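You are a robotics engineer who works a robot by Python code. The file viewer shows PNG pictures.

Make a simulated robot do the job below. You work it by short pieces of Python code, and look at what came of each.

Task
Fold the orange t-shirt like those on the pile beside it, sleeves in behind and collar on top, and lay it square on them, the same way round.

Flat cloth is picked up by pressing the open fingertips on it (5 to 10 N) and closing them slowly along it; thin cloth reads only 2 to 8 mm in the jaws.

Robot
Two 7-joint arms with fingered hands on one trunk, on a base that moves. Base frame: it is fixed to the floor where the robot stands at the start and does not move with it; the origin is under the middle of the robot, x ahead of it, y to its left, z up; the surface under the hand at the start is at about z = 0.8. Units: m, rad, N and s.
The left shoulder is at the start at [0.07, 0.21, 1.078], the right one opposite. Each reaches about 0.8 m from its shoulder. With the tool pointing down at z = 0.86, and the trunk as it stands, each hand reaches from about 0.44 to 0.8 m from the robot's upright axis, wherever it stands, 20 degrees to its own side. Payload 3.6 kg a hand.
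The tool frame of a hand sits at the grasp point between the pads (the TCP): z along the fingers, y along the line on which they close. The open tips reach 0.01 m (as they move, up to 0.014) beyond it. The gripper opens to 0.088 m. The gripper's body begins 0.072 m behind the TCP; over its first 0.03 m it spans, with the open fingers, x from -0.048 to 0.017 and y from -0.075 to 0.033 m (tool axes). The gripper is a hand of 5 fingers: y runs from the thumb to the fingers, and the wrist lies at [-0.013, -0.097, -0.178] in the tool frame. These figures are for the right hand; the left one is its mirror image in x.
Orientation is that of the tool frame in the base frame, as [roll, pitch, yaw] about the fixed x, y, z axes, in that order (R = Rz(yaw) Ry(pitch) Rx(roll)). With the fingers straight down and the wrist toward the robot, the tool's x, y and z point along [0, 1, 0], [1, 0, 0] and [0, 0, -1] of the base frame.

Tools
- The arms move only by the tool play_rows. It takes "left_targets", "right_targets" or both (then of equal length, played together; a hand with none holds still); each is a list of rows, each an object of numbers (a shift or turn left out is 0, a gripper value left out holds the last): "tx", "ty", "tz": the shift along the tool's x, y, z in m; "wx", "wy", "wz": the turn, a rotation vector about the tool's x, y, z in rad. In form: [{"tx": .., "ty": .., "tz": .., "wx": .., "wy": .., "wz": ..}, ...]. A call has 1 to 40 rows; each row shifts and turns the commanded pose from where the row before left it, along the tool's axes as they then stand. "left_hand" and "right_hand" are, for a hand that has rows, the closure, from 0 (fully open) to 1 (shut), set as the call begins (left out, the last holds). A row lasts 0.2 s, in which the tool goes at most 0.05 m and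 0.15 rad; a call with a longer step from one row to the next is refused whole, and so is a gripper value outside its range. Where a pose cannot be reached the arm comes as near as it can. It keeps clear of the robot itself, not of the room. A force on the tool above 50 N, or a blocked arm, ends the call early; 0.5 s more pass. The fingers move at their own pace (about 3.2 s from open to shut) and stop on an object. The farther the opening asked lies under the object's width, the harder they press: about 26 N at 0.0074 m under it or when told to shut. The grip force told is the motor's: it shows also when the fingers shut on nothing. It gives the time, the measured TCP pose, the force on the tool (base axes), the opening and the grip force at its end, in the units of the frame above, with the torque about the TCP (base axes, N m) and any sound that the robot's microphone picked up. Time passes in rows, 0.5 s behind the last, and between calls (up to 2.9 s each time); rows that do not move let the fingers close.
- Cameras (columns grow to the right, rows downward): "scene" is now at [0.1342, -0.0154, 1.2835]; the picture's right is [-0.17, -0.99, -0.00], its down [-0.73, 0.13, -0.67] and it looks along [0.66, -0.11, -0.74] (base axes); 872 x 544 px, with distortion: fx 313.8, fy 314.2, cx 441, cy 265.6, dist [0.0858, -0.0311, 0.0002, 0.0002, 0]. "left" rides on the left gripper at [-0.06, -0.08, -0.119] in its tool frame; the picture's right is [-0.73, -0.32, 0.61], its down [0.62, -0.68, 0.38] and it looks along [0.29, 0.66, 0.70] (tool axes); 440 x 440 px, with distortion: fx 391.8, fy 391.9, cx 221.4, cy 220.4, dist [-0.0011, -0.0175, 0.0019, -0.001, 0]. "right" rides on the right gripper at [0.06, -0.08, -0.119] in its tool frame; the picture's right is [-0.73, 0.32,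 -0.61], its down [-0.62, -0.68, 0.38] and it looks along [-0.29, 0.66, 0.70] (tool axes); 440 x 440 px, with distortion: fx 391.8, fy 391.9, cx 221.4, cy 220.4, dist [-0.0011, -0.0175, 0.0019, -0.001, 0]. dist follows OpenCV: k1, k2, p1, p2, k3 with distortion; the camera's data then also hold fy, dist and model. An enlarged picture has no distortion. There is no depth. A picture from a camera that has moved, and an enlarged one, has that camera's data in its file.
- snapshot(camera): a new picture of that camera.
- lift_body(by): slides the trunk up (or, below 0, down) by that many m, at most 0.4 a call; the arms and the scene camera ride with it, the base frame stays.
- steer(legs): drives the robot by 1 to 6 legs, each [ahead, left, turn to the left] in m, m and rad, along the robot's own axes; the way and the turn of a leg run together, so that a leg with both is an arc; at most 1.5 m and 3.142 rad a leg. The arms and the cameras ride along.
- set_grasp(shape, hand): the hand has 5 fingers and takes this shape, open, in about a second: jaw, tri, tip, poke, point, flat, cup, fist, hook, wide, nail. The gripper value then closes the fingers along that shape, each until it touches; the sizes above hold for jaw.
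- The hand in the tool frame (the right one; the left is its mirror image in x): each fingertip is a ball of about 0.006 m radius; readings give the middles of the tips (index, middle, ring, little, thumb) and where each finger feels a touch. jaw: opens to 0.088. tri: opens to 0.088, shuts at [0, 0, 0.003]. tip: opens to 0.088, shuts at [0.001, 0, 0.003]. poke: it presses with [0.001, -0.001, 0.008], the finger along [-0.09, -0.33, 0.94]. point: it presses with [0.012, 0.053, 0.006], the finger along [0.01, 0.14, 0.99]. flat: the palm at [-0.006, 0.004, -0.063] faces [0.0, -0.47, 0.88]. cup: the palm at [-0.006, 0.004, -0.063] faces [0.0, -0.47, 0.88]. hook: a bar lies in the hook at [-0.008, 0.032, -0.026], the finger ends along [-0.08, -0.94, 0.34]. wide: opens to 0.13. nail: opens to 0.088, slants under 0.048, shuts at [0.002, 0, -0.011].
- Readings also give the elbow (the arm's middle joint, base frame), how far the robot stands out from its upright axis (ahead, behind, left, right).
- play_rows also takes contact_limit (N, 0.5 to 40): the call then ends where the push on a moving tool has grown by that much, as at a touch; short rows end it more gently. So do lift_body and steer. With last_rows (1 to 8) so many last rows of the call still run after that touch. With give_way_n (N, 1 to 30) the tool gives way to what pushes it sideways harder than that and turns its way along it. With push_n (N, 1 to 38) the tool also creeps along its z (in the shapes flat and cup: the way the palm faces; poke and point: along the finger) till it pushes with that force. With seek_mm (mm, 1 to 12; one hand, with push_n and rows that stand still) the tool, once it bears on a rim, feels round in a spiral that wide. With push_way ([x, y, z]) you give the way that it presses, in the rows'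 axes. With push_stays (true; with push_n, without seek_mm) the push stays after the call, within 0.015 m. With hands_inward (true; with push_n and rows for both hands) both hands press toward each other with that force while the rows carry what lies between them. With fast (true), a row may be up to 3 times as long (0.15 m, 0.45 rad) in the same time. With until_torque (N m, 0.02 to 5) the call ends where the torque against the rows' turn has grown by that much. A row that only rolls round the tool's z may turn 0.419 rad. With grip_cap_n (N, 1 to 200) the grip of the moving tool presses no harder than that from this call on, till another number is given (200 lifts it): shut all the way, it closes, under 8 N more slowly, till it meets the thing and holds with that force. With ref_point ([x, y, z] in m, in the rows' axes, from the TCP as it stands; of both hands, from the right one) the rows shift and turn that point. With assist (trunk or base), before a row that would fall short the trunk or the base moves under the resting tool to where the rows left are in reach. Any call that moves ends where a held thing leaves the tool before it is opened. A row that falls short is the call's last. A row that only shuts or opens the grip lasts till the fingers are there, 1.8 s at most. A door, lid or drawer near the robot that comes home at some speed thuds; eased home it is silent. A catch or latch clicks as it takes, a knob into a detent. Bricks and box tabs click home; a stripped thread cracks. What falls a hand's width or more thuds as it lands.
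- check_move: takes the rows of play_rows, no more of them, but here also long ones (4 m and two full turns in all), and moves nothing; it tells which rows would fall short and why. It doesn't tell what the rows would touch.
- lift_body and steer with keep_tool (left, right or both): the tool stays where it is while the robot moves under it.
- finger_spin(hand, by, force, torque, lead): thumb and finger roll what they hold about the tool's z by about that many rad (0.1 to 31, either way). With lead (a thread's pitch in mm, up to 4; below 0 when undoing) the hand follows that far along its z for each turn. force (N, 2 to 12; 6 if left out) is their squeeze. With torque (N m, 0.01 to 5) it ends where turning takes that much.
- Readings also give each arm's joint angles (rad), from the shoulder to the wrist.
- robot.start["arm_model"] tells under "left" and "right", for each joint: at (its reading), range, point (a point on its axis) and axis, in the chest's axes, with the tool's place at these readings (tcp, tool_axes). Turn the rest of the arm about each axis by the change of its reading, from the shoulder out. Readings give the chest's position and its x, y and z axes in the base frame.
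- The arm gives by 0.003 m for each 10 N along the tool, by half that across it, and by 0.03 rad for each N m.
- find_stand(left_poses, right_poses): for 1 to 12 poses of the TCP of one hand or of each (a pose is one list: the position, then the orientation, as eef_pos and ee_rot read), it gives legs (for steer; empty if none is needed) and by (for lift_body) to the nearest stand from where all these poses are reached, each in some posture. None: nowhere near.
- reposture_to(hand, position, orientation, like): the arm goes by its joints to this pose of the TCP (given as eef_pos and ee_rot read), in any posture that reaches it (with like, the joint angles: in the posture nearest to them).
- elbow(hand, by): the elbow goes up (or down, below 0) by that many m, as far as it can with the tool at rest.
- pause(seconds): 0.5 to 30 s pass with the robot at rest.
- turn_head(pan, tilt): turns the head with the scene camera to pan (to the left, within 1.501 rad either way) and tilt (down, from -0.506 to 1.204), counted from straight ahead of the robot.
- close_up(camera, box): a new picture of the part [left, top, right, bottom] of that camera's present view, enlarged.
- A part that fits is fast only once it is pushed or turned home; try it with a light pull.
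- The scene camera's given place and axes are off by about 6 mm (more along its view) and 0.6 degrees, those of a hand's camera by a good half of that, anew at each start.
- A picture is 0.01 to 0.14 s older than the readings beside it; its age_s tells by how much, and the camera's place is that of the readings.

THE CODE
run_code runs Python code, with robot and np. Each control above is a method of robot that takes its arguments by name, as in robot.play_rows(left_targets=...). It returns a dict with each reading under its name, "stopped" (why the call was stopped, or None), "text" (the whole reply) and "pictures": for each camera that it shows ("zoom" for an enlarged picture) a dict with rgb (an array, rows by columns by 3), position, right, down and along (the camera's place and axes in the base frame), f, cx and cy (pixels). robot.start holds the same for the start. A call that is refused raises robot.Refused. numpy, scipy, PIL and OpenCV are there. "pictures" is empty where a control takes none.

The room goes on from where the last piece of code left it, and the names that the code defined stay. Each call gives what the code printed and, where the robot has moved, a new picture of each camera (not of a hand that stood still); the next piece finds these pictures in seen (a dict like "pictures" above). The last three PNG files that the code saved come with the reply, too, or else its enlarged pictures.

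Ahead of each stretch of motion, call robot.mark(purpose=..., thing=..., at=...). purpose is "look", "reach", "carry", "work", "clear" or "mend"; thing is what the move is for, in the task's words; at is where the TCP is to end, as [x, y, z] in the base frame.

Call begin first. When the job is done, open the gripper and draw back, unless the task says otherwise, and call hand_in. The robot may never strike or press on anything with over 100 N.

Request:
begin()

```text
The code runs in /workdir/runs/start0.
t: 0.0
left_eef_pos: [0.4702, 0.0598, 1.1123]
left_ee_rot: [-3.14, -0.002, 1.572]
left_force: [0.0, 0.0, 0.0]
left_moment: [0.0, 0.0, 0.0]
left_gripper_width: 0.0877
left_grasp_force: 0.2
left_shape: jaw
left_fingertips: [[-0.0054, 0.0489, 0.0022], [0.0089, 0.0501, 0.0033], [0.0228, 0.0504, 0.0], [0.0361, 0.0481, -0.0155], [-0.0011, -0.0501, 0.0012]]
left_joint angles: [2.587, 0.482, -2.046, 1.909, 1.798, -1.194, 1.307]
left_elbow: [0.231, 0.33, 1.312]
right_eef_pos: [0.4382, -0.3627, 1.056]
right_ee_rot: [3.142, 0.0, 1.572]
right_force: [0.0, 0.0, 0.0]
right_moment: [0.0, 0.0, 0.0]
right_gripper_width: 0.0877
right_grasp_force: 0.0
right_shape: jaw
right_fingertips: [[0.0044, 0.0491, 0.0017], [-0.0085, 0.0501, 0.0031], [-0.023, 0.0507, -0.0001], [-0.0355, 0.0475, -0.016], [0.0006, -0.0508, 0.0003]]
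right_joint angles: [0.202, 1.944, 0.11, 2.086, 1.709, -1.101, 0.585]
right_elbow: [0.075, -0.495, 1.197]
trunk travel left (down, up): [-0.614, 0.326]
robot x, y, heading: [0.001, -0.0007, -0.001]
stands out: [0.53, 0.27, 0.4, 0.57]
chest position: [0.0021, -0.0011, 1.0781]
chest axes: [[1.0, 0.0, -0.0019], [0.0, 1.0, 0.001], [0.0019, -0.001, 1.0]]
head pan, tilt: [-0.169, 0.833]
at 0 s; pictures: scene, right, left
```

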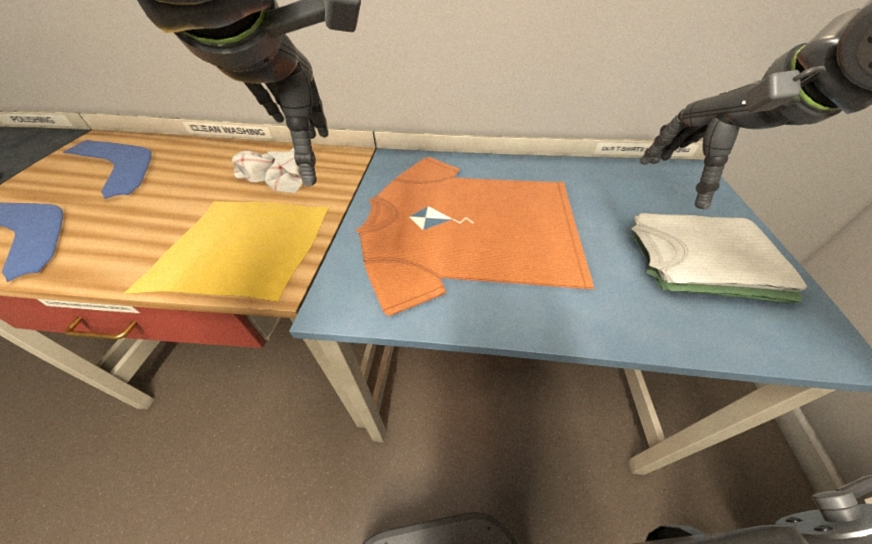

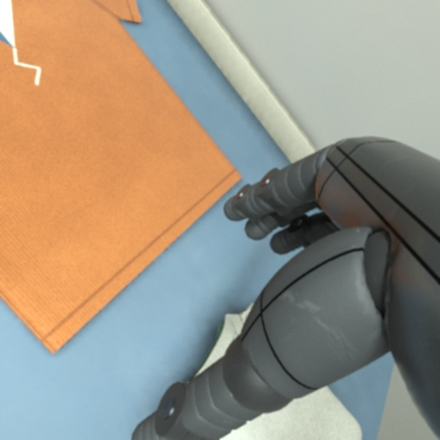

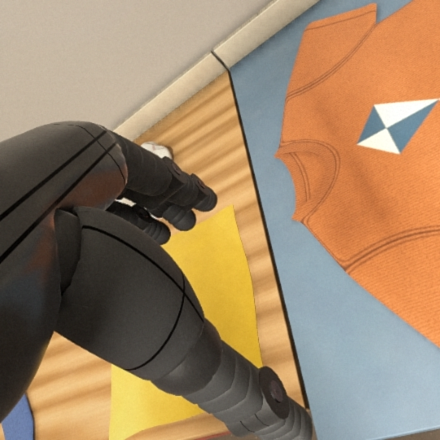

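```python
import json
print(robot.start.keys())
print({k:v for k,v in robot.start['pictures']['scene'].items() if k!='rgb'})
print(json.dumps(robot.start['arm_model'],default=str))
from PIL import Image
def save(p,name):
    Image.fromarray(np.asarray(p['rgb']).astype(np.uint8)).save(name)
z1=robot.close_up(camera='scene',box=[615,180,825,320]); save(z1['pictures']['zoom'],'z1.png')
z2=robot.close_up(camera='scene',box=[335,135,615,330]); save(z2['pictures']['zoom'],'z2.png')
z3=robot.close_up(camera='scene',box=[580,125,720,175]); save(z3['pictures']['zoom'],'z3.png')
print(z1['text'])
print({k:v for k,v in z1['pictures']['zoom'].items() if k!='rgb'})
```

```text
dict_keys(['stopped', 'text', 't', 'left_eef_pos', 'left_ee_rot', 'left_force', 'left_moment', 'left_gripper_width', 'left_grasp_force', 'left_shape', 'left_fingertips', 'left_joint angles', 'left_elbow', 'right_eef_pos', 'right_ee_rot', 'right_force', 'right_moment', 'right_gripper_width', 'right_grasp_force', 'right_shape', 'right_fingertips', 'right_joint angles', 'right_elbow', 'trunk travel left (down, up)', 'robot x, y, heading', 'stands out', 'chest position', 'chest axes', 'head pan, tilt', 'pictures', 'arm_model'])
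{'position': array([ 0.1342, -0.0154,  1.2835]), 'right': array([-1.688e-01, -9.856e-01, -7.000e-04]), 'down': array([-0.7307,  0.1257, -0.671 ]), 'along': array([ 0.6615, -0.1128, -0.7414]), 'f': 313.8, 'cx': 441.0, 'cy': 265.6, 'fy': 314.2, 'dist': array([ 0.0858, -0.0311,  0.0002,  0.0002,  0.    ]), 'model': 'radial', 'age_s': 0.018}
{"left": {"at": [2.58605, 0.48189, -2.0464, 1.90939, 1.79717, -1.19398, 1.30655], "range": [[-1.15192, 2.96706], [-0.40143, 2.56563], [-2.56563, 2.56563], [0.03491, 2.51327], [-2.86234, 2.86234], [-1.41372, 1.41372], [-3.00197, 3.00197]], "point": [[0.0679, 0.1435, 0.0001], [0.0679, 0.2114, 0.0001], [0.1108, 0.2541, 0.0694], [0.2285, 0.3309, 0.2343], [0.286, 0.2524, 0.2425], [0.3686, 0.0747, 0.2136], [0.4018, 0.0748, 0.1697]], "axis": [[0.0, -1.0, 0.001], [-0.8506, 0.0006, 0.5258], [-0.4659, -0.4642, -0.7533], [0.6446, 0.405, -0.6484], [-0.4169, 0.8972, 0.146], [-0.7692, -0.2626, -0.5826], [-0.6037, -0.0001, 0.7972]], "slides": [false, false, false, false, false, false, false], "tcp": [0.4659, 0.0621, 0.036], "tool_axes": [[-0.0012, 1.0, -0.0008], [1.0, 0.0012, 0.0024], [0.0024, -0.0008, -1.0]]}, "right": {"at": [0.20298, 1.94465, 0.11048, 2.08532, 1.70815, -1.1006, 0.58469], "range": [[-1.15192, 2.96706], [-0.40143, 2.56563], [-2.56563, 2.56563], [0.03491, 2.51327], [-2.86234, 2.86234], [-1.41372, 1.41372], [-3.00197, 3.00197]], "point": [[0.0679, -0.1412, 0.0004], [0.0679, -0.2092, 0.0005], [0.0611, -0.2948, 0.0335], [0.0729, -0.4935, 0.1193], [0.1653, -0.4705, 0.1408], [0.3367, -0.3728, 0.1581], [0.3699, -0.3729, 0.1143]], "axis": [[0.0, -1.0, 0.001], [-0.9791, -0.0002, -0.2035], [-0.0743, -0.9306, 0.3585], [-0.2963, 0.3639, 0.8831], [0.8655, 0.4933, 0.0871], [0.4407, -0.8325, 0.3358], [0.6045, -0.0014, -0.7966]], "slides": [false, false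, false, false, false, false, false], "tcp": [0.4341, -0.3605, -0.0195], "tool_axes": [[-0.0012, 1.0, -0.0026], [1.0, 0.0012, 0.0033], [0.0033, -0.0026, -1.0]]}}
4.00 times; it has an f, cx and cy of its own
{'position': array([ 0.1342, -0.0154,  1.2835]), 'right': array([-1.688e-01, -9.856e-01, -7.000e-04]), 'down': array([-0.7307,  0.1257, -0.671 ]), 'along': array([ 0.6615, -0.1128, -0.7414]), 'f': 1254.7, 'cx': -627.1, 'cy': 332.8, 'age_s': 0.018}
at 0 s; pictures: z1.png, z2.png, z3.png
```

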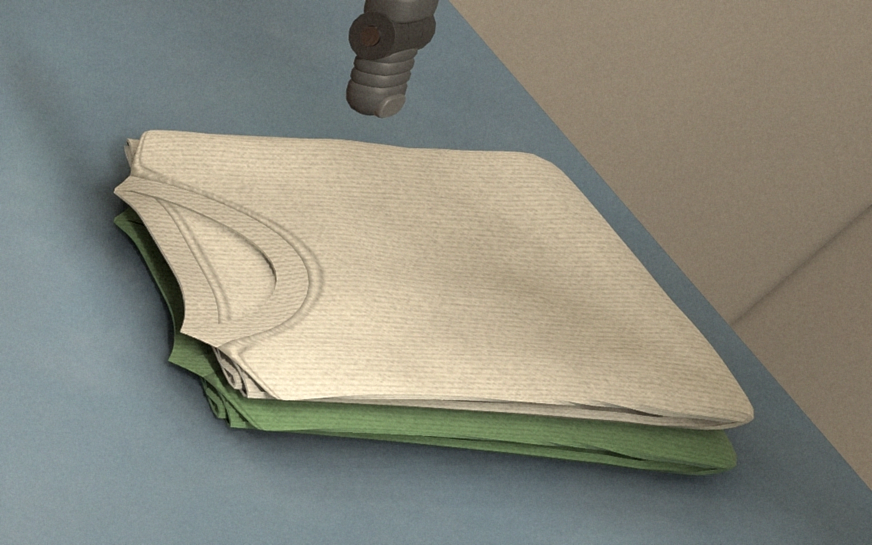

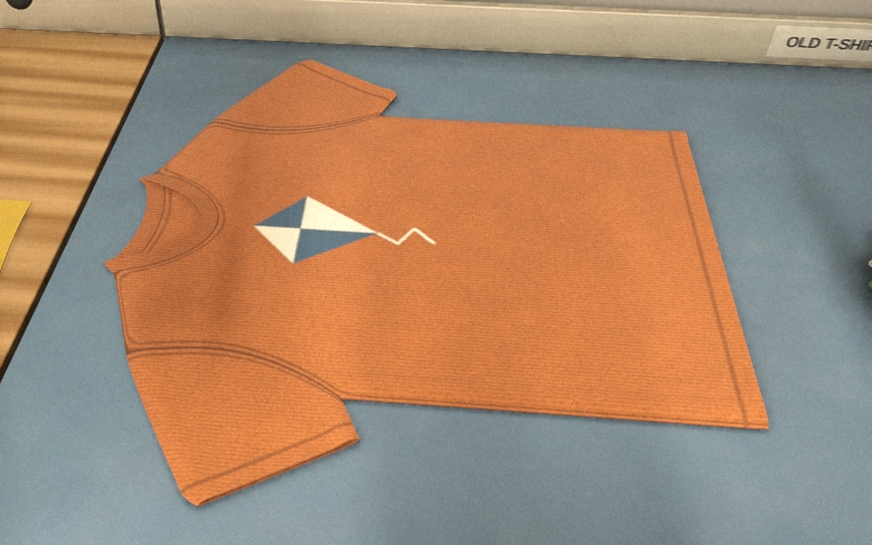

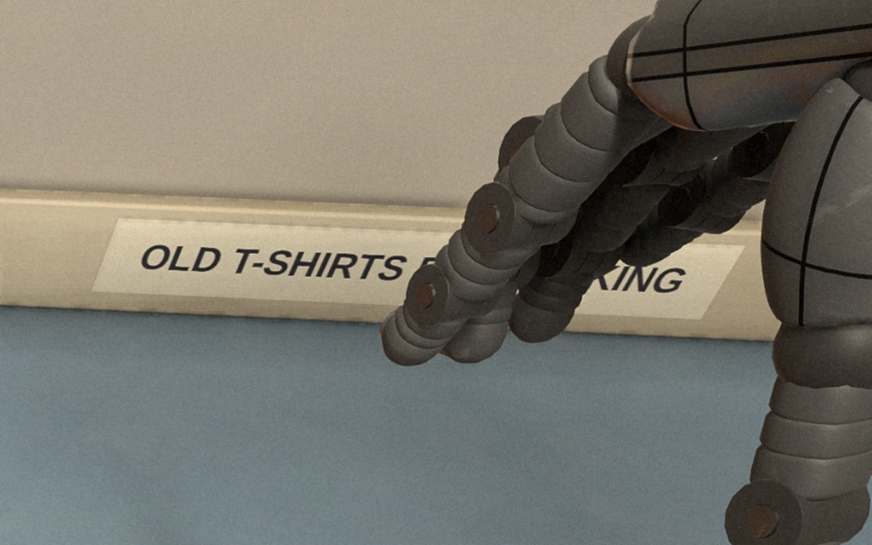

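```python
import cv2
from scipy.spatial.transform import Rotation as Rot
def camK(p):
    return np.array([[p['f'],0,p['cx']],[0,p.get('fy',p['f']),p['cy']],[0,0,1.]]), np.array(p.get('dist',np.zeros(5)),float)
def camR(p):
    R=np.array([p['right'],p['down'],p['along']],float)
    u,s,vt=np.linalg.svd(R); return u@vt
def ray(p,u,v):
    K,d=camK(p)
    n=cv2.undistortPointsIter(np.array([[[u,v]]],float),K,d,None,None,(cv2.TERM_CRITERIA_COUNT|cv2.TERM_CRITERIA_EPS,100,1e-9))[0,0]
    r=camR(p).T@np.array([n[0],n[1],1]); return np.array(p['position'],float), r/np.linalg.norm(r)
def onz(p,u,v,z):
    o,r=ray(p,u,v); return o+r*(z-o[2])/r[2]
def proj(p,P):
    P=np.asarray(P,float).reshape(-1,3)
    c=(P-np.array(p['position']))@camR(p).T
    K,d=camK(p)
    zz=np.where(c[:,2]>1e-3,c[:,2],np.nan)
    x=c[:,0]/zz;y=c[:,1]/zz;r2=x*x+y*y
    k=1+d[0]*r2+d[1]*r2**2+d[4]*r2**3
    k=np.where(r2>3.2,np.nan,k)
    xd=x*k+2*d[2]*x*y+d[3]*(r2+2*x*x); yd=y*k+d[2]*(r2+2*y*y)+2*d[3]*x*y
    return np.stack([K[0,0]*xd+K[0,2],K[1,1]*yd+K[1,2]],1)
def tri(obs):
    A=np.zeros((3,3));b=np.zeros(3);rs=[]
    for p,u,v in obs:
        o,r=ray(p,u,v);M=np.eye(3)-np.outer(r,r);A+=M;b+=M@o;rs.append((o,M))
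    X=np.linalg.solve(A,b);return X,[float(np.linalg.norm(M@(X-o))) for o,M in rs]
def ortho(p,z,xr,yr,s=1000,name=None,grid=0.05,pts=None):
    xs=np.arange(xr[1],xr[0],-1/s); ys=np.arange(yr[1],yr[0],-1/s)
    X,Y=np.meshgrid(xs,ys,indexing='ij')
    uv=proj(p,np.stack([X.ravel(),Y.ravel(),np.full(X.size,z)],1))
    uv=np.nan_to_num(uv,nan=-10).astype(np.float32)
    im=cv2.remap(np.asarray(p['rgb']).astype(np.uint8),uv[:,0].reshape(X.shape),uv[:,1].reshape(X.shape),cv2.INTER_CUBIC)
    im=np.ascontiguousarray(im)
    if grid:
        ov=im.copy()
        for x in np.arange(np.ceil(xr[0]/grid)*grid,xr[1],grid):
            r=int(round((xr[1]-x)*s));cv2.line(ov,(0,r),(im.shape[1],r),(255,255,255),1);cv2.putText(im,'%.2f'%x,(2,r-2),0,0.4,(0,0,0),1);cv2.putText(ov,'%.2f'%x,(2,r-2),0,0.4,(0,0,0),1)
        for y in np.arange(np.ceil(yr[0]/grid)*grid,yr[1],grid):
            c=int(round((yr[1]-y)*s));cv2.line(ov,(c,0),(c,im.shape[0]),(255,255,255),1);cv2.putText(im,'%.2f'%y,(c+2,12),0,0.4,(0,0,0),1);cv2.putText(ov,'%.2f'%y,(c+2,12),0,0.4,(0,0,0),1)
        im=cv2.addWeighted(im,0.75,ov,0.25,0)
    if pts is not None:
        for q in pts: cv2.circle(im,(int(round((yr[1]-q[1])*s)),int(round((xr[1]-q[0])*s))),3,(255,0,255),-1)
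    if name: Image.fromarray(im).save(name)
    return im
S0=robot.start['pictures']; Z1=z1['pictures']['zoom']; Z2=z2['pictures']['zoom']
for nm,o in dict(hemfar=[(Z2,686,131),(S0['right'],241,178)],hemnear=[(Z2,768,430),(S0['right'],53,353)],kitetail=[(Z2,435,243),(S0['right'],37,85)],
  kitetop=[(Z2,254,227),(S0['left'],357,145)],kitec=[(Z2,301,228),(S0['left'],386,127)],kitenear=[(Z2,294,263),(S0['left'],400,154)],slv=[(Z2,397,94),(S0['right'],141,23),(S0['left'],376,3)],
  colfar=[(Z2,140,180),(S0['left'],276,154)],colnear=[(Z2,105,265),(S0['left'],292,219)]).items():
    X,e=tri(o);print(nm,X.round(4),np.round(e,4))
ortho(S0['scene'],0.8,(0.25,0.95),(-0.85,0.35),name='o.png');
```

```text
hemfar [ 0.7904 -0.4526  0.8129] [0.0005 0.0005]
hemnear [ 0.4587 -0.3691  0.7955] [0.0001 0.0001]
kitetail [ 0.6812 -0.1855  0.8046] [0.0004 0.0004]
kitetop [ 0.7492 -0.0418  0.7879] [0.0014 0.0014]
kitec [ 0.7411 -0.0827  0.7881] [0.0019 0.0019]
kitenear [ 0.6909 -0.0696  0.7928] [0.0014 0.0014]
slv [ 0.9132 -0.2007  0.8068] [0.0028 0.0042 0.0062]
colfar [0.8526 0.0561 0.7753] [0.0025 0.0025]
colnear [0.7219 0.0876 0.7865] [0.0002 0.0002]
at 0 s; pictures: o.png
```

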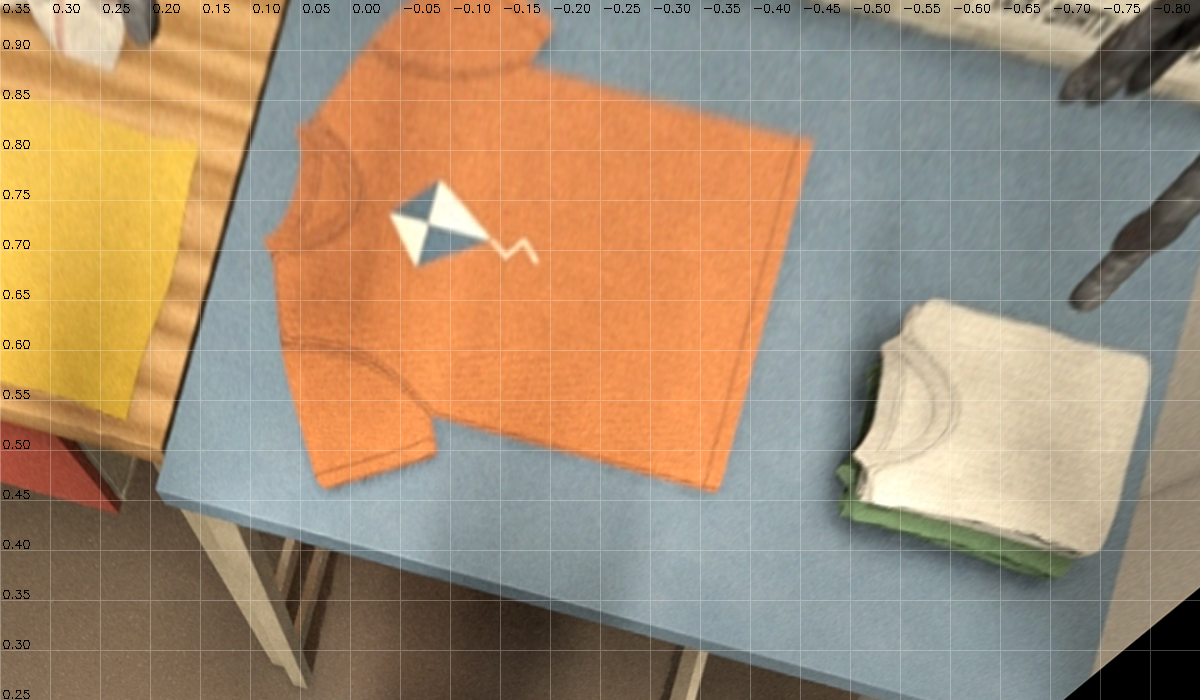

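```python
sc=S0['scene']
for nm,(u,v) in dict(tbl_nl=(291,330),tbl_nr=(860,386),tbl_fl=(375,150),tbl_fr=(707,160),tbl_r=(868,345)).items():
    print(nm,onz(sc,u,v,0.8).round(3))
P={}
for nm,(u,v) in dict(hemfar=(686,131),hemnear=(768,430),pitnear=(343,399),cuffnear_lo=(359,441),cuffnear_hi=(196,506),shnear=(127,353),colnear=(105,265),colfar=(140,180),shfar=(213,124),cufffar_hi=(305,60),cufffar_lo=(397,94),pitfar=(381,116),necknear=(116,274),neckfar=(163,170),kitetop=(254,227),kitebot=(377,233)).items():
    P[nm]=onz(Z2,u,v,0.802); print(nm,P[nm].round(3))
for z in (0.82,0.83,0.84):
  print(z,[onz(Z1,u,v,z)[:2].round(3) for u,v in [(146,131),(545,155),(755,412),(277,399),(114,190),(181,332)]])
print([onz(Z1,u,v,0.802)[:2].round(3) for u,v in [(232,428),(730,472)]])
ortho(sc,0.8,(0.15,1.1),(-0.95,0.35),s=800,name='o.png');
z=robot.close_up(camera='scene',box=[625,240,715,305]); save(z['pictures']['zoom'],'z1.png')
z=robot.close_up(camera='scene',box=[725,255,815,315]); save(z['pictures']['zoom'],'z2.png')
```

```text
tbl_nl [0.462 0.191 0.8  ]
tbl_nr [ 0.224 -0.66   0.8  ]
tbl_fl [1.068 0.029 0.8  ]
tbl_fr [ 0.832 -0.888  0.8  ]
tbl_r [ 0.279 -0.74   0.8  ]
hemfar [ 0.805 -0.462  0.802]
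hemnear [ 0.454 -0.364  0.802]
pitnear [ 0.531 -0.082  0.802]
cuffnear_lo [ 0.492 -0.087  0.802]
cuffnear_hi [0.459 0.025 0.802]
shnear [0.602 0.068 0.802]
colnear [0.704 0.085 0.802]
colfar [0.815 0.055 0.802]
shfar [ 0.894 -0.017  0.802]
cufffar_hi [ 0.999 -0.121  0.802]
cufffar_lo [ 0.916 -0.203  0.802]
pitfar [ 0.88  -0.18   0.802]
necknear [0.691 0.076 0.802]
neckfar [0.827 0.034 0.802]
kitetop [ 0.731 -0.04   0.802]
kitebot [ 0.706 -0.141  0.802]
0.82 [array([ 0.628, -0.557]), array([ 0.569, -0.769]), array([ 0.388, -0.719]), array([ 0.433, -0.502]), array([ 0.583, -0.509]), array([ 0.48 , -0.483])]
0.83 [array([ 0.617, -0.545]), array([ 0.56 , -0.752]), array([ 0.382, -0.704]), array([ 0.427, -0.492]), array([ 0.574, -0.499]), array([ 0.473, -0.473])]
0.84 [array([ 0.606, -0.533]), array([ 0.55 , -0.736]), array([ 0.377, -0.688]), array([ 0.42 , -0.481]), array([ 0.564, -0.488]), array([ 0.465, -0.463])]
[array([ 0.432, -0.488]), array([ 0.369, -0.702])]
at 0 s; pictures: o.png, z1.png, z2.png
```

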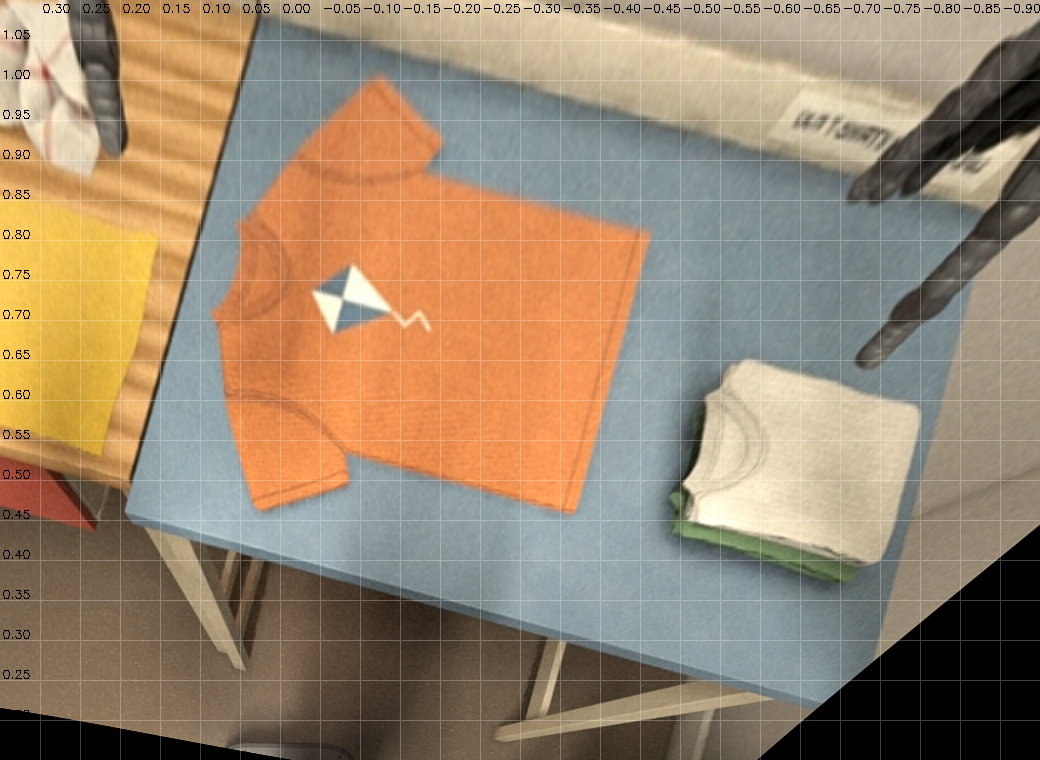

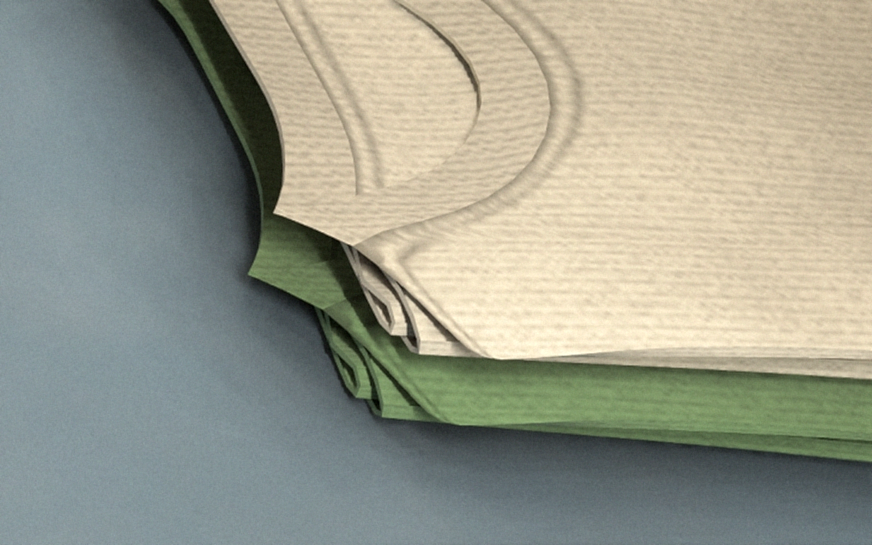

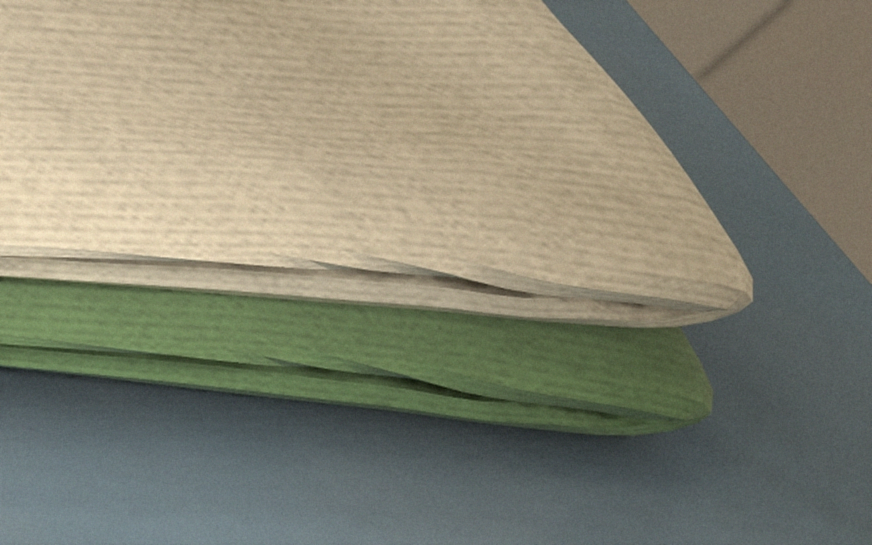

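```python
O=np.array([0.462,0.191]); TH=np.radians(-15.6)
EB=np.array([np.cos(TH),np.sin(TH)]); EA=np.array([np.sin(TH),-np.cos(TH)])
def T2B(a,b,z): q=O+a*EA+b*EB; return np.array([q[0],q[1],z])
def B2T(p): d=np.array(p[:2])-O; return np.array([d@EA,d@EB]+list(p[2:3]))
def torth(p,z,ar,br,s=1000,name=None,grid=0.05,pts=None):
    A,B=np.meshgrid(np.arange(ar[0],ar[1],1/s),np.arange(br[1],br[0],-1/s))
    XY=O+A.ravel()[:,None]*EA+B.ravel()[:,None]*EB
    uv=np.nan_to_num(proj(p,np.c_[XY,np.full(len(XY),z)]),nan=-10).astype(np.float32)
    im=np.ascontiguousarray(cv2.remap(np.asarray(p['rgb']).astype(np.uint8),uv[:,0].reshape(A.shape),uv[:,1].reshape(A.shape),cv2.INTER_CUBIC))
    if grid:
        ov=im.copy()
        for b in np.arange(np.ceil(br[0]/grid)*grid,br[1],grid):
            r=int(round((br[1]-b)*s));cv2.line(ov,(0,r),(im.shape[1],r),(255,255,255),1)
            for i in (im,ov): cv2.putText(i,'%.2f'%b,(2,r-2),0,0.4,(0,0,0),1)
        for a in np.arange(np.ceil(ar[0]/grid)*grid,ar[1],grid):
            c=int(round((a-ar[0])*s));cv2.line(ov,(c,0),(c,im.shape[0]),(255,255,255),1)
            for i in (im,ov): cv2.putText(i,'%.2f'%a,(c+2,12),0,0.4,(0,0,0),1)
        im=cv2.addWeighted(im,0.75,ov,0.25,0)
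    if pts is not None:
        for q in pts: cv2.circle(im,(int(round((q[0]-ar[0])*s)),int(round((br[1]-q[1])*s))),3,(255,0,255),-1)
    if name: Image.fromarray(im).save(name)
    return im
for k,v in P.items(): print(k,B2T(v).round(3))
print('robot',B2T([0,0]))
for nm,(u,v,z) in dict(legL=(378,440,0),legR=(635,468,0),legW=(143,408,0),base25=(450,515,0.25),base35=(450,515,0.35),basel=(365,542,0.3),baser=(518,540,0.3),wall1=(760,285,0),wall2=(872,212,0.6)).items():
    q=onz(sc,u,v,z);print(nm,q.round(3),B2T(q).round(3))
torth(sc,0.802,(-0.1,1.0),(-0.05,0.68),name='o.png')
AM=robot.start['arm_model']
def fk(h,q,full=False):
    m=AM[h];R=np.eye(3);t=np.zeros(3);pts=[];axs=[]
    for i in range(7):
        ax=np.array(m['axis'][i]);ax=ax/np.linalg.norm(ax);p=np.array(m['point'][i])
        pts.append(R@p+t);axs.append(R@ax)
        Ri=Rot.from_rotvec(ax*(q[i]-m['at'][i])).as_matrix()
        t=R@(p-Ri@p)+t;R=R@Ri
    p=R@np.array(m['tcp'])+t;Rt=R@np.array(m['tool_axes']).T
    return (p,Rt,np.array(pts),np.array(axs)) if full else (p,Rt)
for h in('left','right'):
    p,R=fk(h,robot.start[h+'_joint angles']);print(p+np.array(robot.start['chest position']),R.round(3))
z=robot.close_up(camera='scene',box=[560,300,872,544]); save(z['pictures']['zoom'],'z1.png')
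z=robot.close_up(camera='scene',box=[250,320,600,544]); save(z['pictures']['zoom'],'z2.png')
```

```text
hemfar [0.537 0.506 0.802]
hemnear [0.537 0.142 0.802]
pitnear [0.245 0.14  0.802]
cuffnear_lo [0.259 0.104 0.802]
cuffnear_hi [0.16  0.042 0.802]
shnear [0.081 0.168 0.802]
colnear [0.037 0.261 0.802]
colfar [0.036 0.377 0.802]
shfar [0.084 0.472 0.802]
cufffar_hi [0.156 0.601 0.802]
cufffar_lo [0.258 0.544 0.802]
pitfar [0.244 0.502 0.802]
necknear [0.049 0.252 0.802]
neckfar [0.053 0.393 0.802]
kitetop [0.15  0.321 0.802]
kitebot [0.254 0.324 0.802]
robot [ 0.30820501 -0.39361742]
legL [0.482 0.157 0.   ] [0.028 0.028 0.   ]
legR [ 0.259 -0.702  0.   ] [0.915 0.044 0.   ]
legW [0.757 1.019 0.   ] [-0.877  0.062  0.   ]
base25 [ 0.216 -0.052  0.25 ] [ 0.3   -0.172  0.25 ]
base35 [ 0.208 -0.048  0.35 ] [ 0.299 -0.18   0.35 ]
basel [0.2   0.151 0.3  ] [ 0.109 -0.242  0.3  ]
baser [ 0.144 -0.196  0.3  ] [ 0.458 -0.202  0.3  ]
wall1 [ 0.883 -1.751  0.   ] [1.757 0.928 0.   ]
wall2 [ 0.738 -1.541  0.6  ] [1.594 0.732 0.6  ]
[0.46789495 0.06086461 1.11463347] [[-0.002  1.     0.003]
 [ 1.     0.002 -0.002]
 [-0.002  0.003 -1.   ]]
[ 0.43592048 -0.36130974  1.05779627] [[-0.001  1.     0.001]
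 [ 1.     0.001 -0.001]
 [-0.001  0.001 -1.   ]]
at 0 s; pictures: o.png, z1.png, z2.png
```

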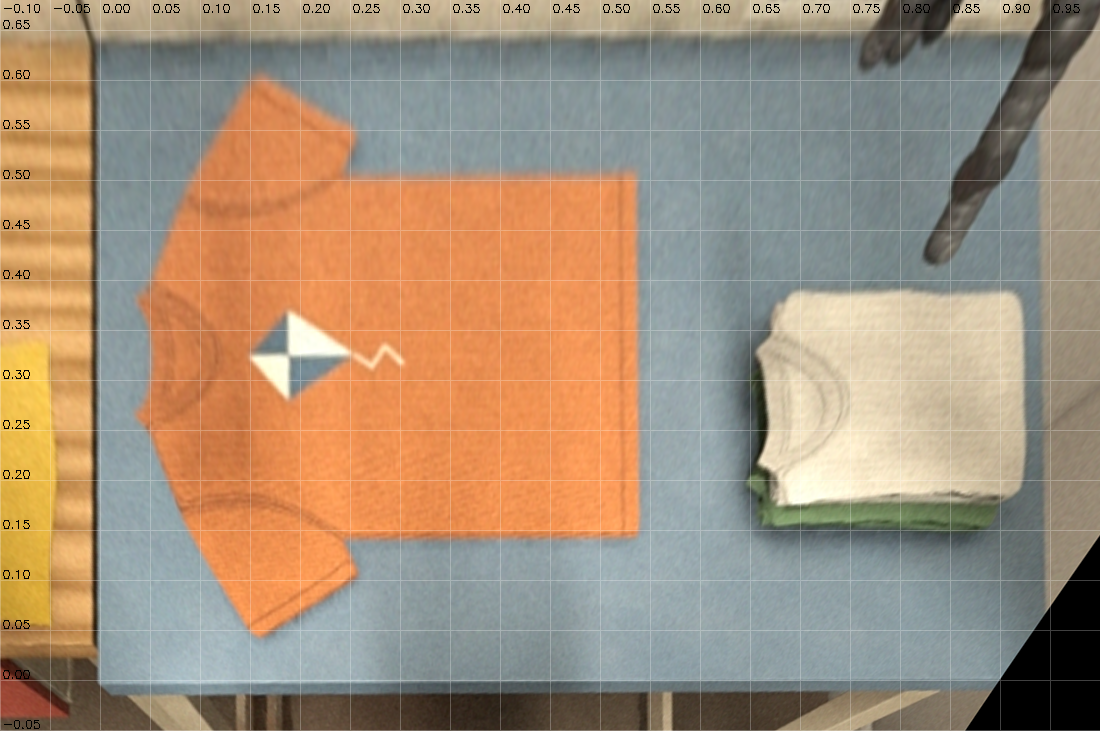

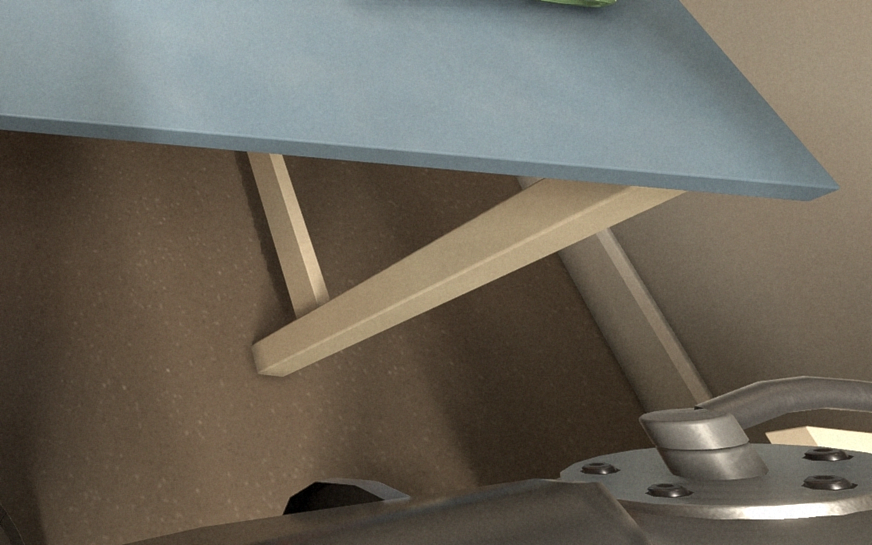

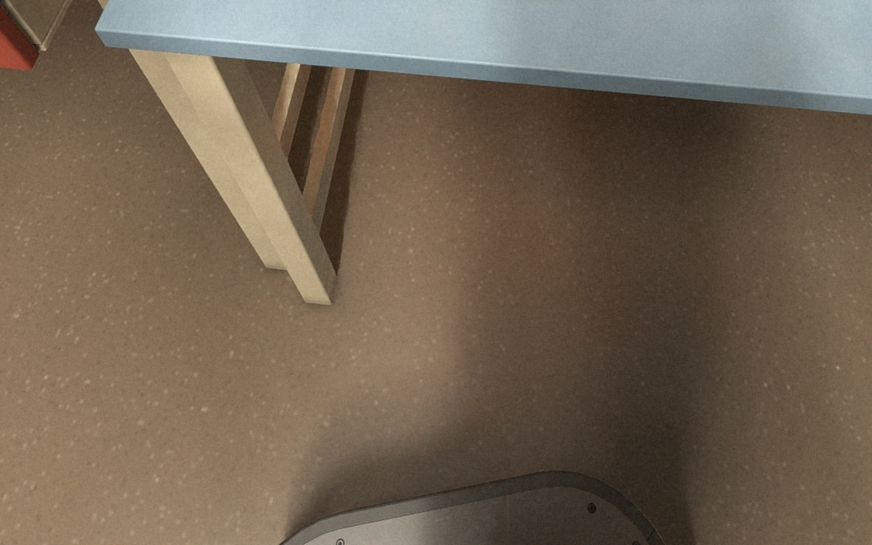

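```python
from scipy.optimize import least_squares
def Rz(t): c,s=np.cos(t),np.sin(t);return np.array([[c,-s,0],[s,c,0],[0,0,1.]])
R0=np.array([[0,1,0],[1,0,0],[0,0,-1.]])
def toolR(yaw,tilt=0,roll=0):
    # yaw deg rel. table depth axis (ccw+), tilt deg: + = fingers point toward the tool's +y side; roll about closing axis
    return Rz(TH+np.radians(yaw))@R0@Rot.from_rotvec([-np.radians(tilt),0,0]).as_matrix()@Rot.from_rotvec([0,np.radians(roll),0]).as_matrix()
print(toolR(15.6,30).round(2))
LIM={h:np.array(AM[h]['range']) for h in AM}
AXS={h:np.array([np.array(a)/np.linalg.norm(a) for a in AM[h]['axis']]) for h in AM}
PTS={h:np.array(AM[h]['point']) for h in AM}
def rodr(ax,t):
    K=np.array([[0,-ax[2],ax[1]],[ax[2],0,-ax[0]],[-ax[1],ax[0],0]]);return np.eye(3)+np.sin(t)*K+(1-np.cos(t))*K@K
def fk(h,q,full=False):
    m=AM[h];R=np.eye(3);t=np.zeros(3);pts=np.zeros((7,3));axs=np.zeros((7,3))
    for i in range(7):
        ax=AXS[h][i];p=PTS[h][i]
        pts[i]=R@p+t;axs[i]=R@ax
        Ri=rodr(ax,q[i]-m['at'][i]);t=R@(p-Ri@p)+t;R=R@Ri
    p=R@np.array(m['tcp'])+t;Rt=R@np.array(m['tool_axes']).T
    return (p,Rt,pts,axs) if full else (p,Rt)
def ik(h,p,R,q0,it=60,k0=0.15):
    q=np.array(q0,float);lo,hi=LIM[h].T;mid=(lo+hi)/2;half=(hi-lo)/2
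    for n in range(it):
        pp,RR,pts,axs=fk(h,q,True)
        e=np.r_[p-pp,0.3*Rot.from_matrix(R@RR.T).as_rotvec()]
        J=np.vstack([np.cross(axs,pp-pts).T,0.3*axs.T])
        Ji=J.T@np.linalg.inv(J@J.T+1e-4*np.eye(6))
        g=-((q-mid)/half)**7/half
        dq=Ji@e+(k0 if n<it-8 else 0)*(np.eye(7)-np.linalg.pinv(J)@J)@g
        m=np.abs(dq).max(); dq*=min(1,0.3/max(m,1e-9))
        q=np.clip(q+dq,lo,hi)
    pp,RR,pts,axs=fk(h,q,True)
    err=np.linalg.norm(p-pp)+0.3*np.linalg.norm(Rot.from_matrix(R@RR.T).as_rotvec())
    return q,err,np.minimum(q-lo,hi-q),pts
def inchest(st,p,R):
    c=T2B(st[0],st[1],st[3]);Rc=Rz(TH+np.radians(st[2]));return Rc.T@(p-c),Rc.T@R
QL=np.array(robot.start['left_joint angles']);QR=np.array(robot.start['right_joint angles'])
def mir(q): return np.array(q)*np.array([1,1,-1,1,-1,1,-1])
def test(h,st,a,b,z,yaw,tilt=0,roll=0,seeds=None,pr=True):
    p,R=inchest(st,T2B(a,b,z),toolR(yaw,tilt,roll));out=[]
    if seeds is None: seeds=[QR,mir(QL)] if h=='right' else [mir(QR),QL]
    for s in seeds:
        q,e,m,pts=ik(h,p,R,s);out.append((q,e,m,pts))
        if pr: print(h[0],(a,b,z,yaw,tilt),'err %.3f'%e,'marg %.2f j%d'%(m.min(),m.argmin()+1),q.round(2),'elb',pts[3].round(2))
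    return out
print(fk('left',mir(QR))[0],fk('right',QR)[0], fk('left',mir(QR))[1].round(2))
for zt in (1.08,1.2):
    st=(0.31,-0.27,0,zt);print(st)
    test('left',st,0.09,0.42,0.81,0);test('right',st,0.515,0.42,0.81,0)
    test('left',st,0.09,0.42,1.22,0,30);test('right',st,0.515,0.42,1.22,0,30)
    test('left',st,0.09,0.12,0.82,0,25);test('right',st,0.515,0.12,0.82,0,25)
```

```text
[[ 0.    0.87  0.5 ]
 [ 1.    0.    0.  ]
 [ 0.    0.5  -0.87]]
[0.37635109 0.27687584 0.25686065] [ 0.43382048 -0.36020974 -0.02030373] [[ 0.14  0.93 -0.34]
 [-0.73 -0.14 -0.66]
 [-0.66  0.34  0.66]]
(0.31, -0.27, 0, 1.08)
l (0.09, 0.42, 0.81, 0, 0) err 0.171 marg 0.00 j1 [-1.15  2.57  0.67  1.22 -1.61  0.47 -2.18] elb [0.32 0.36 0.09]
l (0.09, 0.42, 0.81, 0, 0) err 0.000 marg 0.62 j3 [ 1.59  0.57 -1.95  1.15  1.26 -0.74  0.83] elb [ 0.34  0.35 -0.  ]
r (0.515, 0.42, 0.81, 0, 0) err 0.182 marg 0.00 j1 [-1.15  2.57  0.69  1.23  1.49 -0.49  1.01] elb [ 0.32 -0.36  0.09]
r (0.515, 0.42, 0.81, 0, 0) err 0.000 marg 0.02 j2 [ 1.8  -0.38  2.41  1.15 -1.52 -0.53 -0.98] elb [ 0.36 -0.11  0.05]
l (0.09, 0.42, 1.22, 0, 30) err 0.366 marg 0.00 j2 [-0.4   2.57 -0.02  1.53 -2.7  -0.05 -0.43] elb [0.19 0.38 0.23]
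l (0.09, 0.42, 1.22, 0, 30) err 0.000 marg 0.50 j6 [ 2.23  0.65 -1.85  1.29  1.28 -0.92  0.8 ] elb [0.28 0.38 0.15]
r (0.515, 0.42, 1.22, 0, 30) err 0.000 marg 0.03 j2 [-0.84  2.53  1.16  1.3   1.34 -0.86  0.85] elb [ 0.27 -0.36  0.17]
r (0.515, 0.42, 1.22, 0, 30) err 0.002 marg 0.00 j2 [ 2.55 -0.4   2.47  1.3  -1.67 -0.59 -0.92] elb [ 0.25 -0.11  0.23]
l (0.09, 0.12, 0.82, 0, 25) err 0.272 marg 0.00 j4 [ 1.13  1.34 -1.85  2.51 -2.86  1.38 -1.41] elb [ 0.15  0.5  -0.05]
l (0.09, 0.12, 0.82, 0, 25) err 0.077 marg 0.00 j4 [ 1.23  1.33 -1.98  2.51 -0.25 -1.3   1.73] elb [ 0.16  0.5  -0.04]
r (0.515, 0.12, 0.82, 0, 25) err 0.078 marg 0.00 j4 [-0.03  1.11 -0.62  2.51 -0.21 -1.26  1.26] elb [ 0.09 -0.48 -0.15]
r (0.515, 0.12, 0.82, 0, 25) err 0.238 marg 0.00 j2 [ 1.96 -0.4   2.57  2.51  0.07 -1.41 -2.46] elb [ 0.34 -0.1   0.09]
(0.31, -0.27, 0, 1.2)
l (0.09, 0.42, 0.81, 0, 0) err 0.350 marg 0.00 j1 [-1.15  2.57  0.51  1.2  -2.1   0.27 -1.58] elb [0.32 0.37 0.08]
l (0.09, 0.42, 0.81, 0, 0) err 0.000 marg 0.60 j3 [ 1.34  0.43 -1.96  0.87  1.2  -0.53  0.82] elb [ 0.35  0.32 -0.08]
r (0.515, 0.42, 0.81, 0, 0) err 0.358 marg 0.00 j1 [-1.15  2.57  0.53  1.22  1.01 -0.3   1.6 ] elb [ 0.32 -0.36  0.09]
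r (0.515, 0.42, 0.81, 0, 0) err 0.000 marg 0.08 j2 [ 1.44 -0.33  2.24  0.87 -1.32 -0.45 -0.98] elb [ 0.36 -0.13 -0.06]
l (0.09, 0.42, 1.22, 0, 30) err 0.000 marg 0.11 j2 [-0.86  2.45  0.91  1.56 -2.13  0.68 -1.87] elb [0.27 0.39 0.15]
l (0.09, 0.42, 1.22, 0, 30) err 0.000 marg 0.58 j6 [ 2.07  0.77 -1.91  1.56  0.94 -0.83  1.12] elb [0.28 0.41 0.11]
r (0.515, 0.42, 1.22, 0, 30) err 0.000 marg 0.10 j2 [-0.9   2.46  0.96  1.56  0.99 -0.72  1.28] elb [ 0.28 -0.38  0.15]
r (0.515, 0.42, 1.22, 0, 30) err 0.038 marg 0.00 j2 [ 2.46 -0.4   2.57  1.56 -1.05 -0.49 -1.59] elb [ 0.27 -0.1   0.21]
l (0.09, 0.12, 0.82, 0, 25) err 0.265 marg 0.00 j3 [ 1.53  0.75 -2.57  2.4  -2.86  1.41 -0.72] elb [ 0.3   0.41 -0.03]
l (0.09, 0.12, 0.82, 0, 25) err 0.000 marg 0.18 j6 [ 0.79  1.15 -1.84  2.27 -0.57 -1.24  1.91] elb [ 0.17  0.48 -0.11]
r (0.515, 0.12, 0.82, 0, 25) err 0.000 marg 0.24 j4 [-0.1   0.99 -0.82  2.27 -0.57 -1.02  1.46] elb [ 0.07 -0.45 -0.19]
r (0.515, 0.12, 0.82, 0, 25) err 0.368 marg 0.00 j2 [ 1.45 -0.4   2.57  2.42  0.44 -1.41 -2.35] elb [ 0.35 -0.1  -0.06]
at 0 s; pictures: none, as the robot has not moved
```

```python
print(fk('left',QR)[0],fk('right',QR)[0])
SEEDS=[np.array([1.0,0.8,-1.5,1.5,0.8,-0.7,1.0]),QR,QL,np.array([0.5,0.6,-0.8,1.8,0,-0.8,0])]
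def test(h,st,a,b,z,yaw,tilt=0,roll=0,seeds=None,pr=True):
    p,R=inchest(st,T2B(a,b,z),toolR(yaw,tilt,roll));out=[]
    for s in (seeds or SEEDS[:1]):
        q,e,m,pts=ik(h,p,R,s);out.append((q,e,m,pts))
    q,e,m,pts=max(out,key=lambda o:o[2].min()-100*o[1])
    if pr: print(h[0],np.round((a,b,z,yaw,tilt),2),'err %.3f'%e,'marg %.2f j%d'%(m.min(),m.argmin()+1),q.round(2),'elb',pts[3].round(2),'wr',pts[5].round(2))
    return q,e,m,pts
for st in [(0.5,-0.3,0,1.2),(0.5,-0.3,20,1.2),(0.55,-0.3,35,1.2),(0.3,-0.3,0,1.2)]:
    print(st)
    for b in (0.14,0.29):
      for yaw in (90,-90):
        test('left',st,0.29,b,0.81,yaw,seeds=SEEDS);test('right',st,0.29,b,0.81,yaw,seeds=SEEDS)
```

```text
[ 0.43378523  0.36239243 -0.02123444] [ 0.43382048 -0.36020974 -0.02030373]
(0.5, -0.3, 0, 1.2)
l [ 0.29  0.14  0.81 90.    0.  ] err 0.008 marg 0.00 j7 [ 1.7   0.31 -2.49  1.75  1.43 -1.32  3.  ] elb [0.37 0.29 0.01] wr [ 0.43  0.11 -0.21]
r [ 0.29  0.14  0.81 90.    0.  ] err 0.000 marg 0.28 j2 [ 1.14 -0.12 -1.7   1.06  1.52 -0.71 -0.48] elb [ 0.34 -0.14 -0.13] wr [ 0.45  0.11 -0.21]
l [  0.29   0.14   0.81 -90.     0.  ] err 0.000 marg 0.67 j6 [ 1.26  1.   -1.84  1.65  2.07 -0.74 -1.31] elb [ 0.25  0.45 -0.06] wr [ 0.45  0.31 -0.21]
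r [  0.29   0.14   0.81 -90.     0.  ] err 0.407 marg 0.00 j2 [ 1.1  -0.4  -1.3   0.03  0.49 -1.41  2.48] elb [ 0.31 -0.06 -0.11] wr [ 0.56  0.03 -0.24]
l [ 0.29  0.29  0.81 90.    0.  ] err 0.000 marg 0.07 j6 [ 1.5   0.14 -2.39  0.93  1.57 -1.35  2.44] elb [ 0.37  0.23 -0.04] wr [ 0.58  0.11 -0.21]
r [ 0.29  0.29  0.81 90.    0.  ] err 0.089 marg 0.00 j2 [ 1.14 -0.4  -1.53  0.13  1.99 -0.93 -1.28] elb [ 0.31 -0.06 -0.11] wr [ 0.56  0.06 -0.22]
l [  0.29   0.29   0.81 -90.     0.  ] err 0.000 marg 0.26 j6 [ 1.2   0.5  -1.6   0.68  2.22 -1.15 -1.65] elb [ 0.33  0.33 -0.1 ] wr [ 0.6   0.31 -0.21]
r [  0.29   0.29   0.81 -90.     0.  ] err 0.347 marg 0.00 j2 [ 1.26 -0.4  -2.45  0.14  1.87 -1.41  2.53] elb [ 0.32 -0.07 -0.1 ] wr [ 0.58  0.05 -0.19]
(0.5, -0.3, 20, 1.2)
l [ 0.29  0.14  0.81 90.    0.  ] err 0.000 marg 0.10 j6 [ 1.63 -0.13 -2.44  1.39  1.54 -1.32  2.76] elb [ 0.37  0.15 -0.  ] wr [ 0.44 -0.04 -0.21]
r [ 0.29  0.14  0.81 90.    0.  ] err 0.000 marg 0.78 j2 [ 1.18  0.38 -1.72  1.5   1.24 -0.62 -0.03] elb [ 0.34 -0.3  -0.11] wr [ 0.46 -0.05 -0.21]
l [  0.29   0.14   0.81 -90.     0.  ] err 0.000 marg 0.46 j6 [ 1.23  0.46 -1.73  1.28  2.04 -0.95 -1.38] elb [ 0.34  0.32 -0.1 ] wr [ 0.53  0.13 -0.21]
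r [  0.29   0.14   0.81 -90.     0.  ] err 0.139 marg 0.00 j2 [ 1.35 -0.4  -2.57  0.44  2.12 -1.41  2.82] elb [ 0.33 -0.07 -0.08] wr [ 0.54  0.08 -0.21]
l [ 0.29  0.29  0.81 90.    0.  ] err 0.055 marg 0.00 j6 [ 1.16 -0.27 -1.51  0.44  0.63 -1.41  2.07] elb [ 0.33  0.1  -0.11] wr [ 0.56 -0.06 -0.21]
r [ 0.29  0.29  0.81 90.    0.  ] err 0.000 marg 0.51 j2 [ 1.2   0.11 -1.59  0.61  1.97 -0.79 -1.  ] elb [ 0.35 -0.21 -0.11] wr [ 0.61 -0.1  -0.21]
l [  0.29   0.29   0.81 -90.     0.  ] err 0.055 marg 0.09 j6 [ 1.16 -0.05 -1.25  0.33  1.78 -1.32 -1.72] elb [ 0.35  0.17 -0.11] wr [ 0.62  0.09 -0.2 ]
r [  0.29   0.29   0.81 -90.     0.  ] err 0.123 marg 0.03 j6 [ 1.38 -0.32 -2.46  0.33  1.99 -1.39  2.61] elb [ 0.34 -0.1  -0.08] wr [ 0.59  0.03 -0.18]
(0.55, -0.3, 35, 1.2)
l [ 0.29  0.14  0.81 90.    0.  ] err 0.000 marg 0.05 j6 [ 1.51 -0.29 -2.33  1.11  1.41 -1.36  2.48] elb [ 0.35  0.1  -0.04] wr [ 0.44 -0.11 -0.21]
r [ 0.29  0.14  0.81 90.    0.  ] err 0.000 marg 0.79 j6 [ 1.15  0.59 -1.67  1.6   1.06 -0.62  0.21] elb [ 0.31 -0.36 -0.11] wr [ 0.46 -0.13 -0.21]
l [  0.29   0.14   0.81 -90.     0.  ] err 0.000 marg 0.21 j6 [ 1.23  0.04 -1.73  0.74  2.15 -1.2  -1.69] elb [ 0.36  0.2  -0.11] wr [ 0.58  0.03 -0.21]
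r [  0.29   0.14   0.81 -90.     0.  ] err 0.108 marg 0.00 j3 [ 1.44 -0.32 -2.57  0.59  2.28 -1.41  2.93] elb [ 0.35 -0.1  -0.06] wr [ 0.55  0.05 -0.2 ]
l [ 0.29  0.29  0.81 90.    0.  ] err 0.198 marg 0.00 j6 [ 1.12 -0.3  -1.41  0.34  0.42 -1.41  1.92] elb [ 0.33  0.09 -0.12] wr [ 0.56 -0.06 -0.22]
r [ 0.29  0.29  0.81 90.    0.  ] err 0.000 marg 0.78 j6 [ 1.23  0.45 -1.69  0.92  1.94 -0.63 -0.75] elb [ 0.34 -0.32 -0.1 ] wr [ 0.59 -0.21 -0.21]
l [  0.29   0.29   0.81 -90.     0.  ] err 0.122 marg 0.05 j6 [ 1.15 -0.23 -1.27  0.33  1.71 -1.37 -1.76] elb [ 0.34  0.11 -0.11] wr [ 0.59 -0.02 -0.2 ]
r [  0.29   0.29   0.81 -90.     0.  ] err 0.113 marg 0.04 j6 [ 1.4  -0.15 -2.48  0.38  2.08 -1.38  2.66] elb [ 0.36 -0.15 -0.07] wr [ 0.62 -0.06 -0.18]
(0.3, -0.3, 0, 1.2)
l [ 0.29  0.14  0.81 90.    0.  ] err 0.000 marg 0.01 j7 [ 1.63 -0.29 -2.47  1.29  1.87 -1.37  3.  ] elb [ 0.36  0.11 -0.  ] wr [ 0.43 -0.09 -0.21]
r [ 0.29  0.14  0.81 90.    0.  ] err 0.000 marg 0.76 j6 [ 1.2   0.5  -1.75  1.61  1.57 -0.66 -0.59] elb [ 0.33 -0.33 -0.11] wr [ 0.45 -0.09 -0.21]
l [  0.29   0.14   0.81 -90.     0.  ] err 0.000 marg 0.75 j6 [ 1.19  0.55 -1.75  1.64  1.59 -0.66 -0.63] elb [ 0.32  0.35 -0.11] wr [ 0.45  0.11 -0.21]
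r [  0.29   0.14   0.81 -90.     0.  ] err 0.000 marg 0.01 j6 [ 1.61 -0.33 -2.46  1.22  1.88 -1.4   2.98] elb [ 0.35 -0.09 -0.01] wr [ 0.43  0.11 -0.21]
l [ 0.29  0.29  0.81 90.    0.  ] err 0.062 marg 0.00 j6 [ 1.32 -0.33 -2.39  0.37  1.7  -1.41  2.39] elb [ 0.34  0.09 -0.09] wr [ 0.57 -0.05 -0.21]
r [ 0.29  0.29  0.81 90.    0.  ] err 0.000 marg 0.43 j6 [ 1.19  0.08 -1.57  0.6   2.04 -0.98 -1.33] elb [ 0.35 -0.21 -0.11] wr [ 0.6  -0.09 -0.21]
l [  0.29   0.29   0.81 -90.     0.  ] err 0.000 marg 0.43 j6 [ 1.19  0.14 -1.58  0.66  2.05 -0.98 -1.33] elb [ 0.35  0.23 -0.11] wr [ 0.6   0.11 -0.21]
r [  0.29   0.29   0.81 -90.     0.  ] err 0.085 marg 0.00 j6 [ 1.31 -0.34 -2.39  0.33  1.7  -1.41  2.39] elb [ 0.34 -0.09 -0.09] wr [ 0.57  0.05 -0.21]
at 0 s; pictures: none, as the robot has not moved
```

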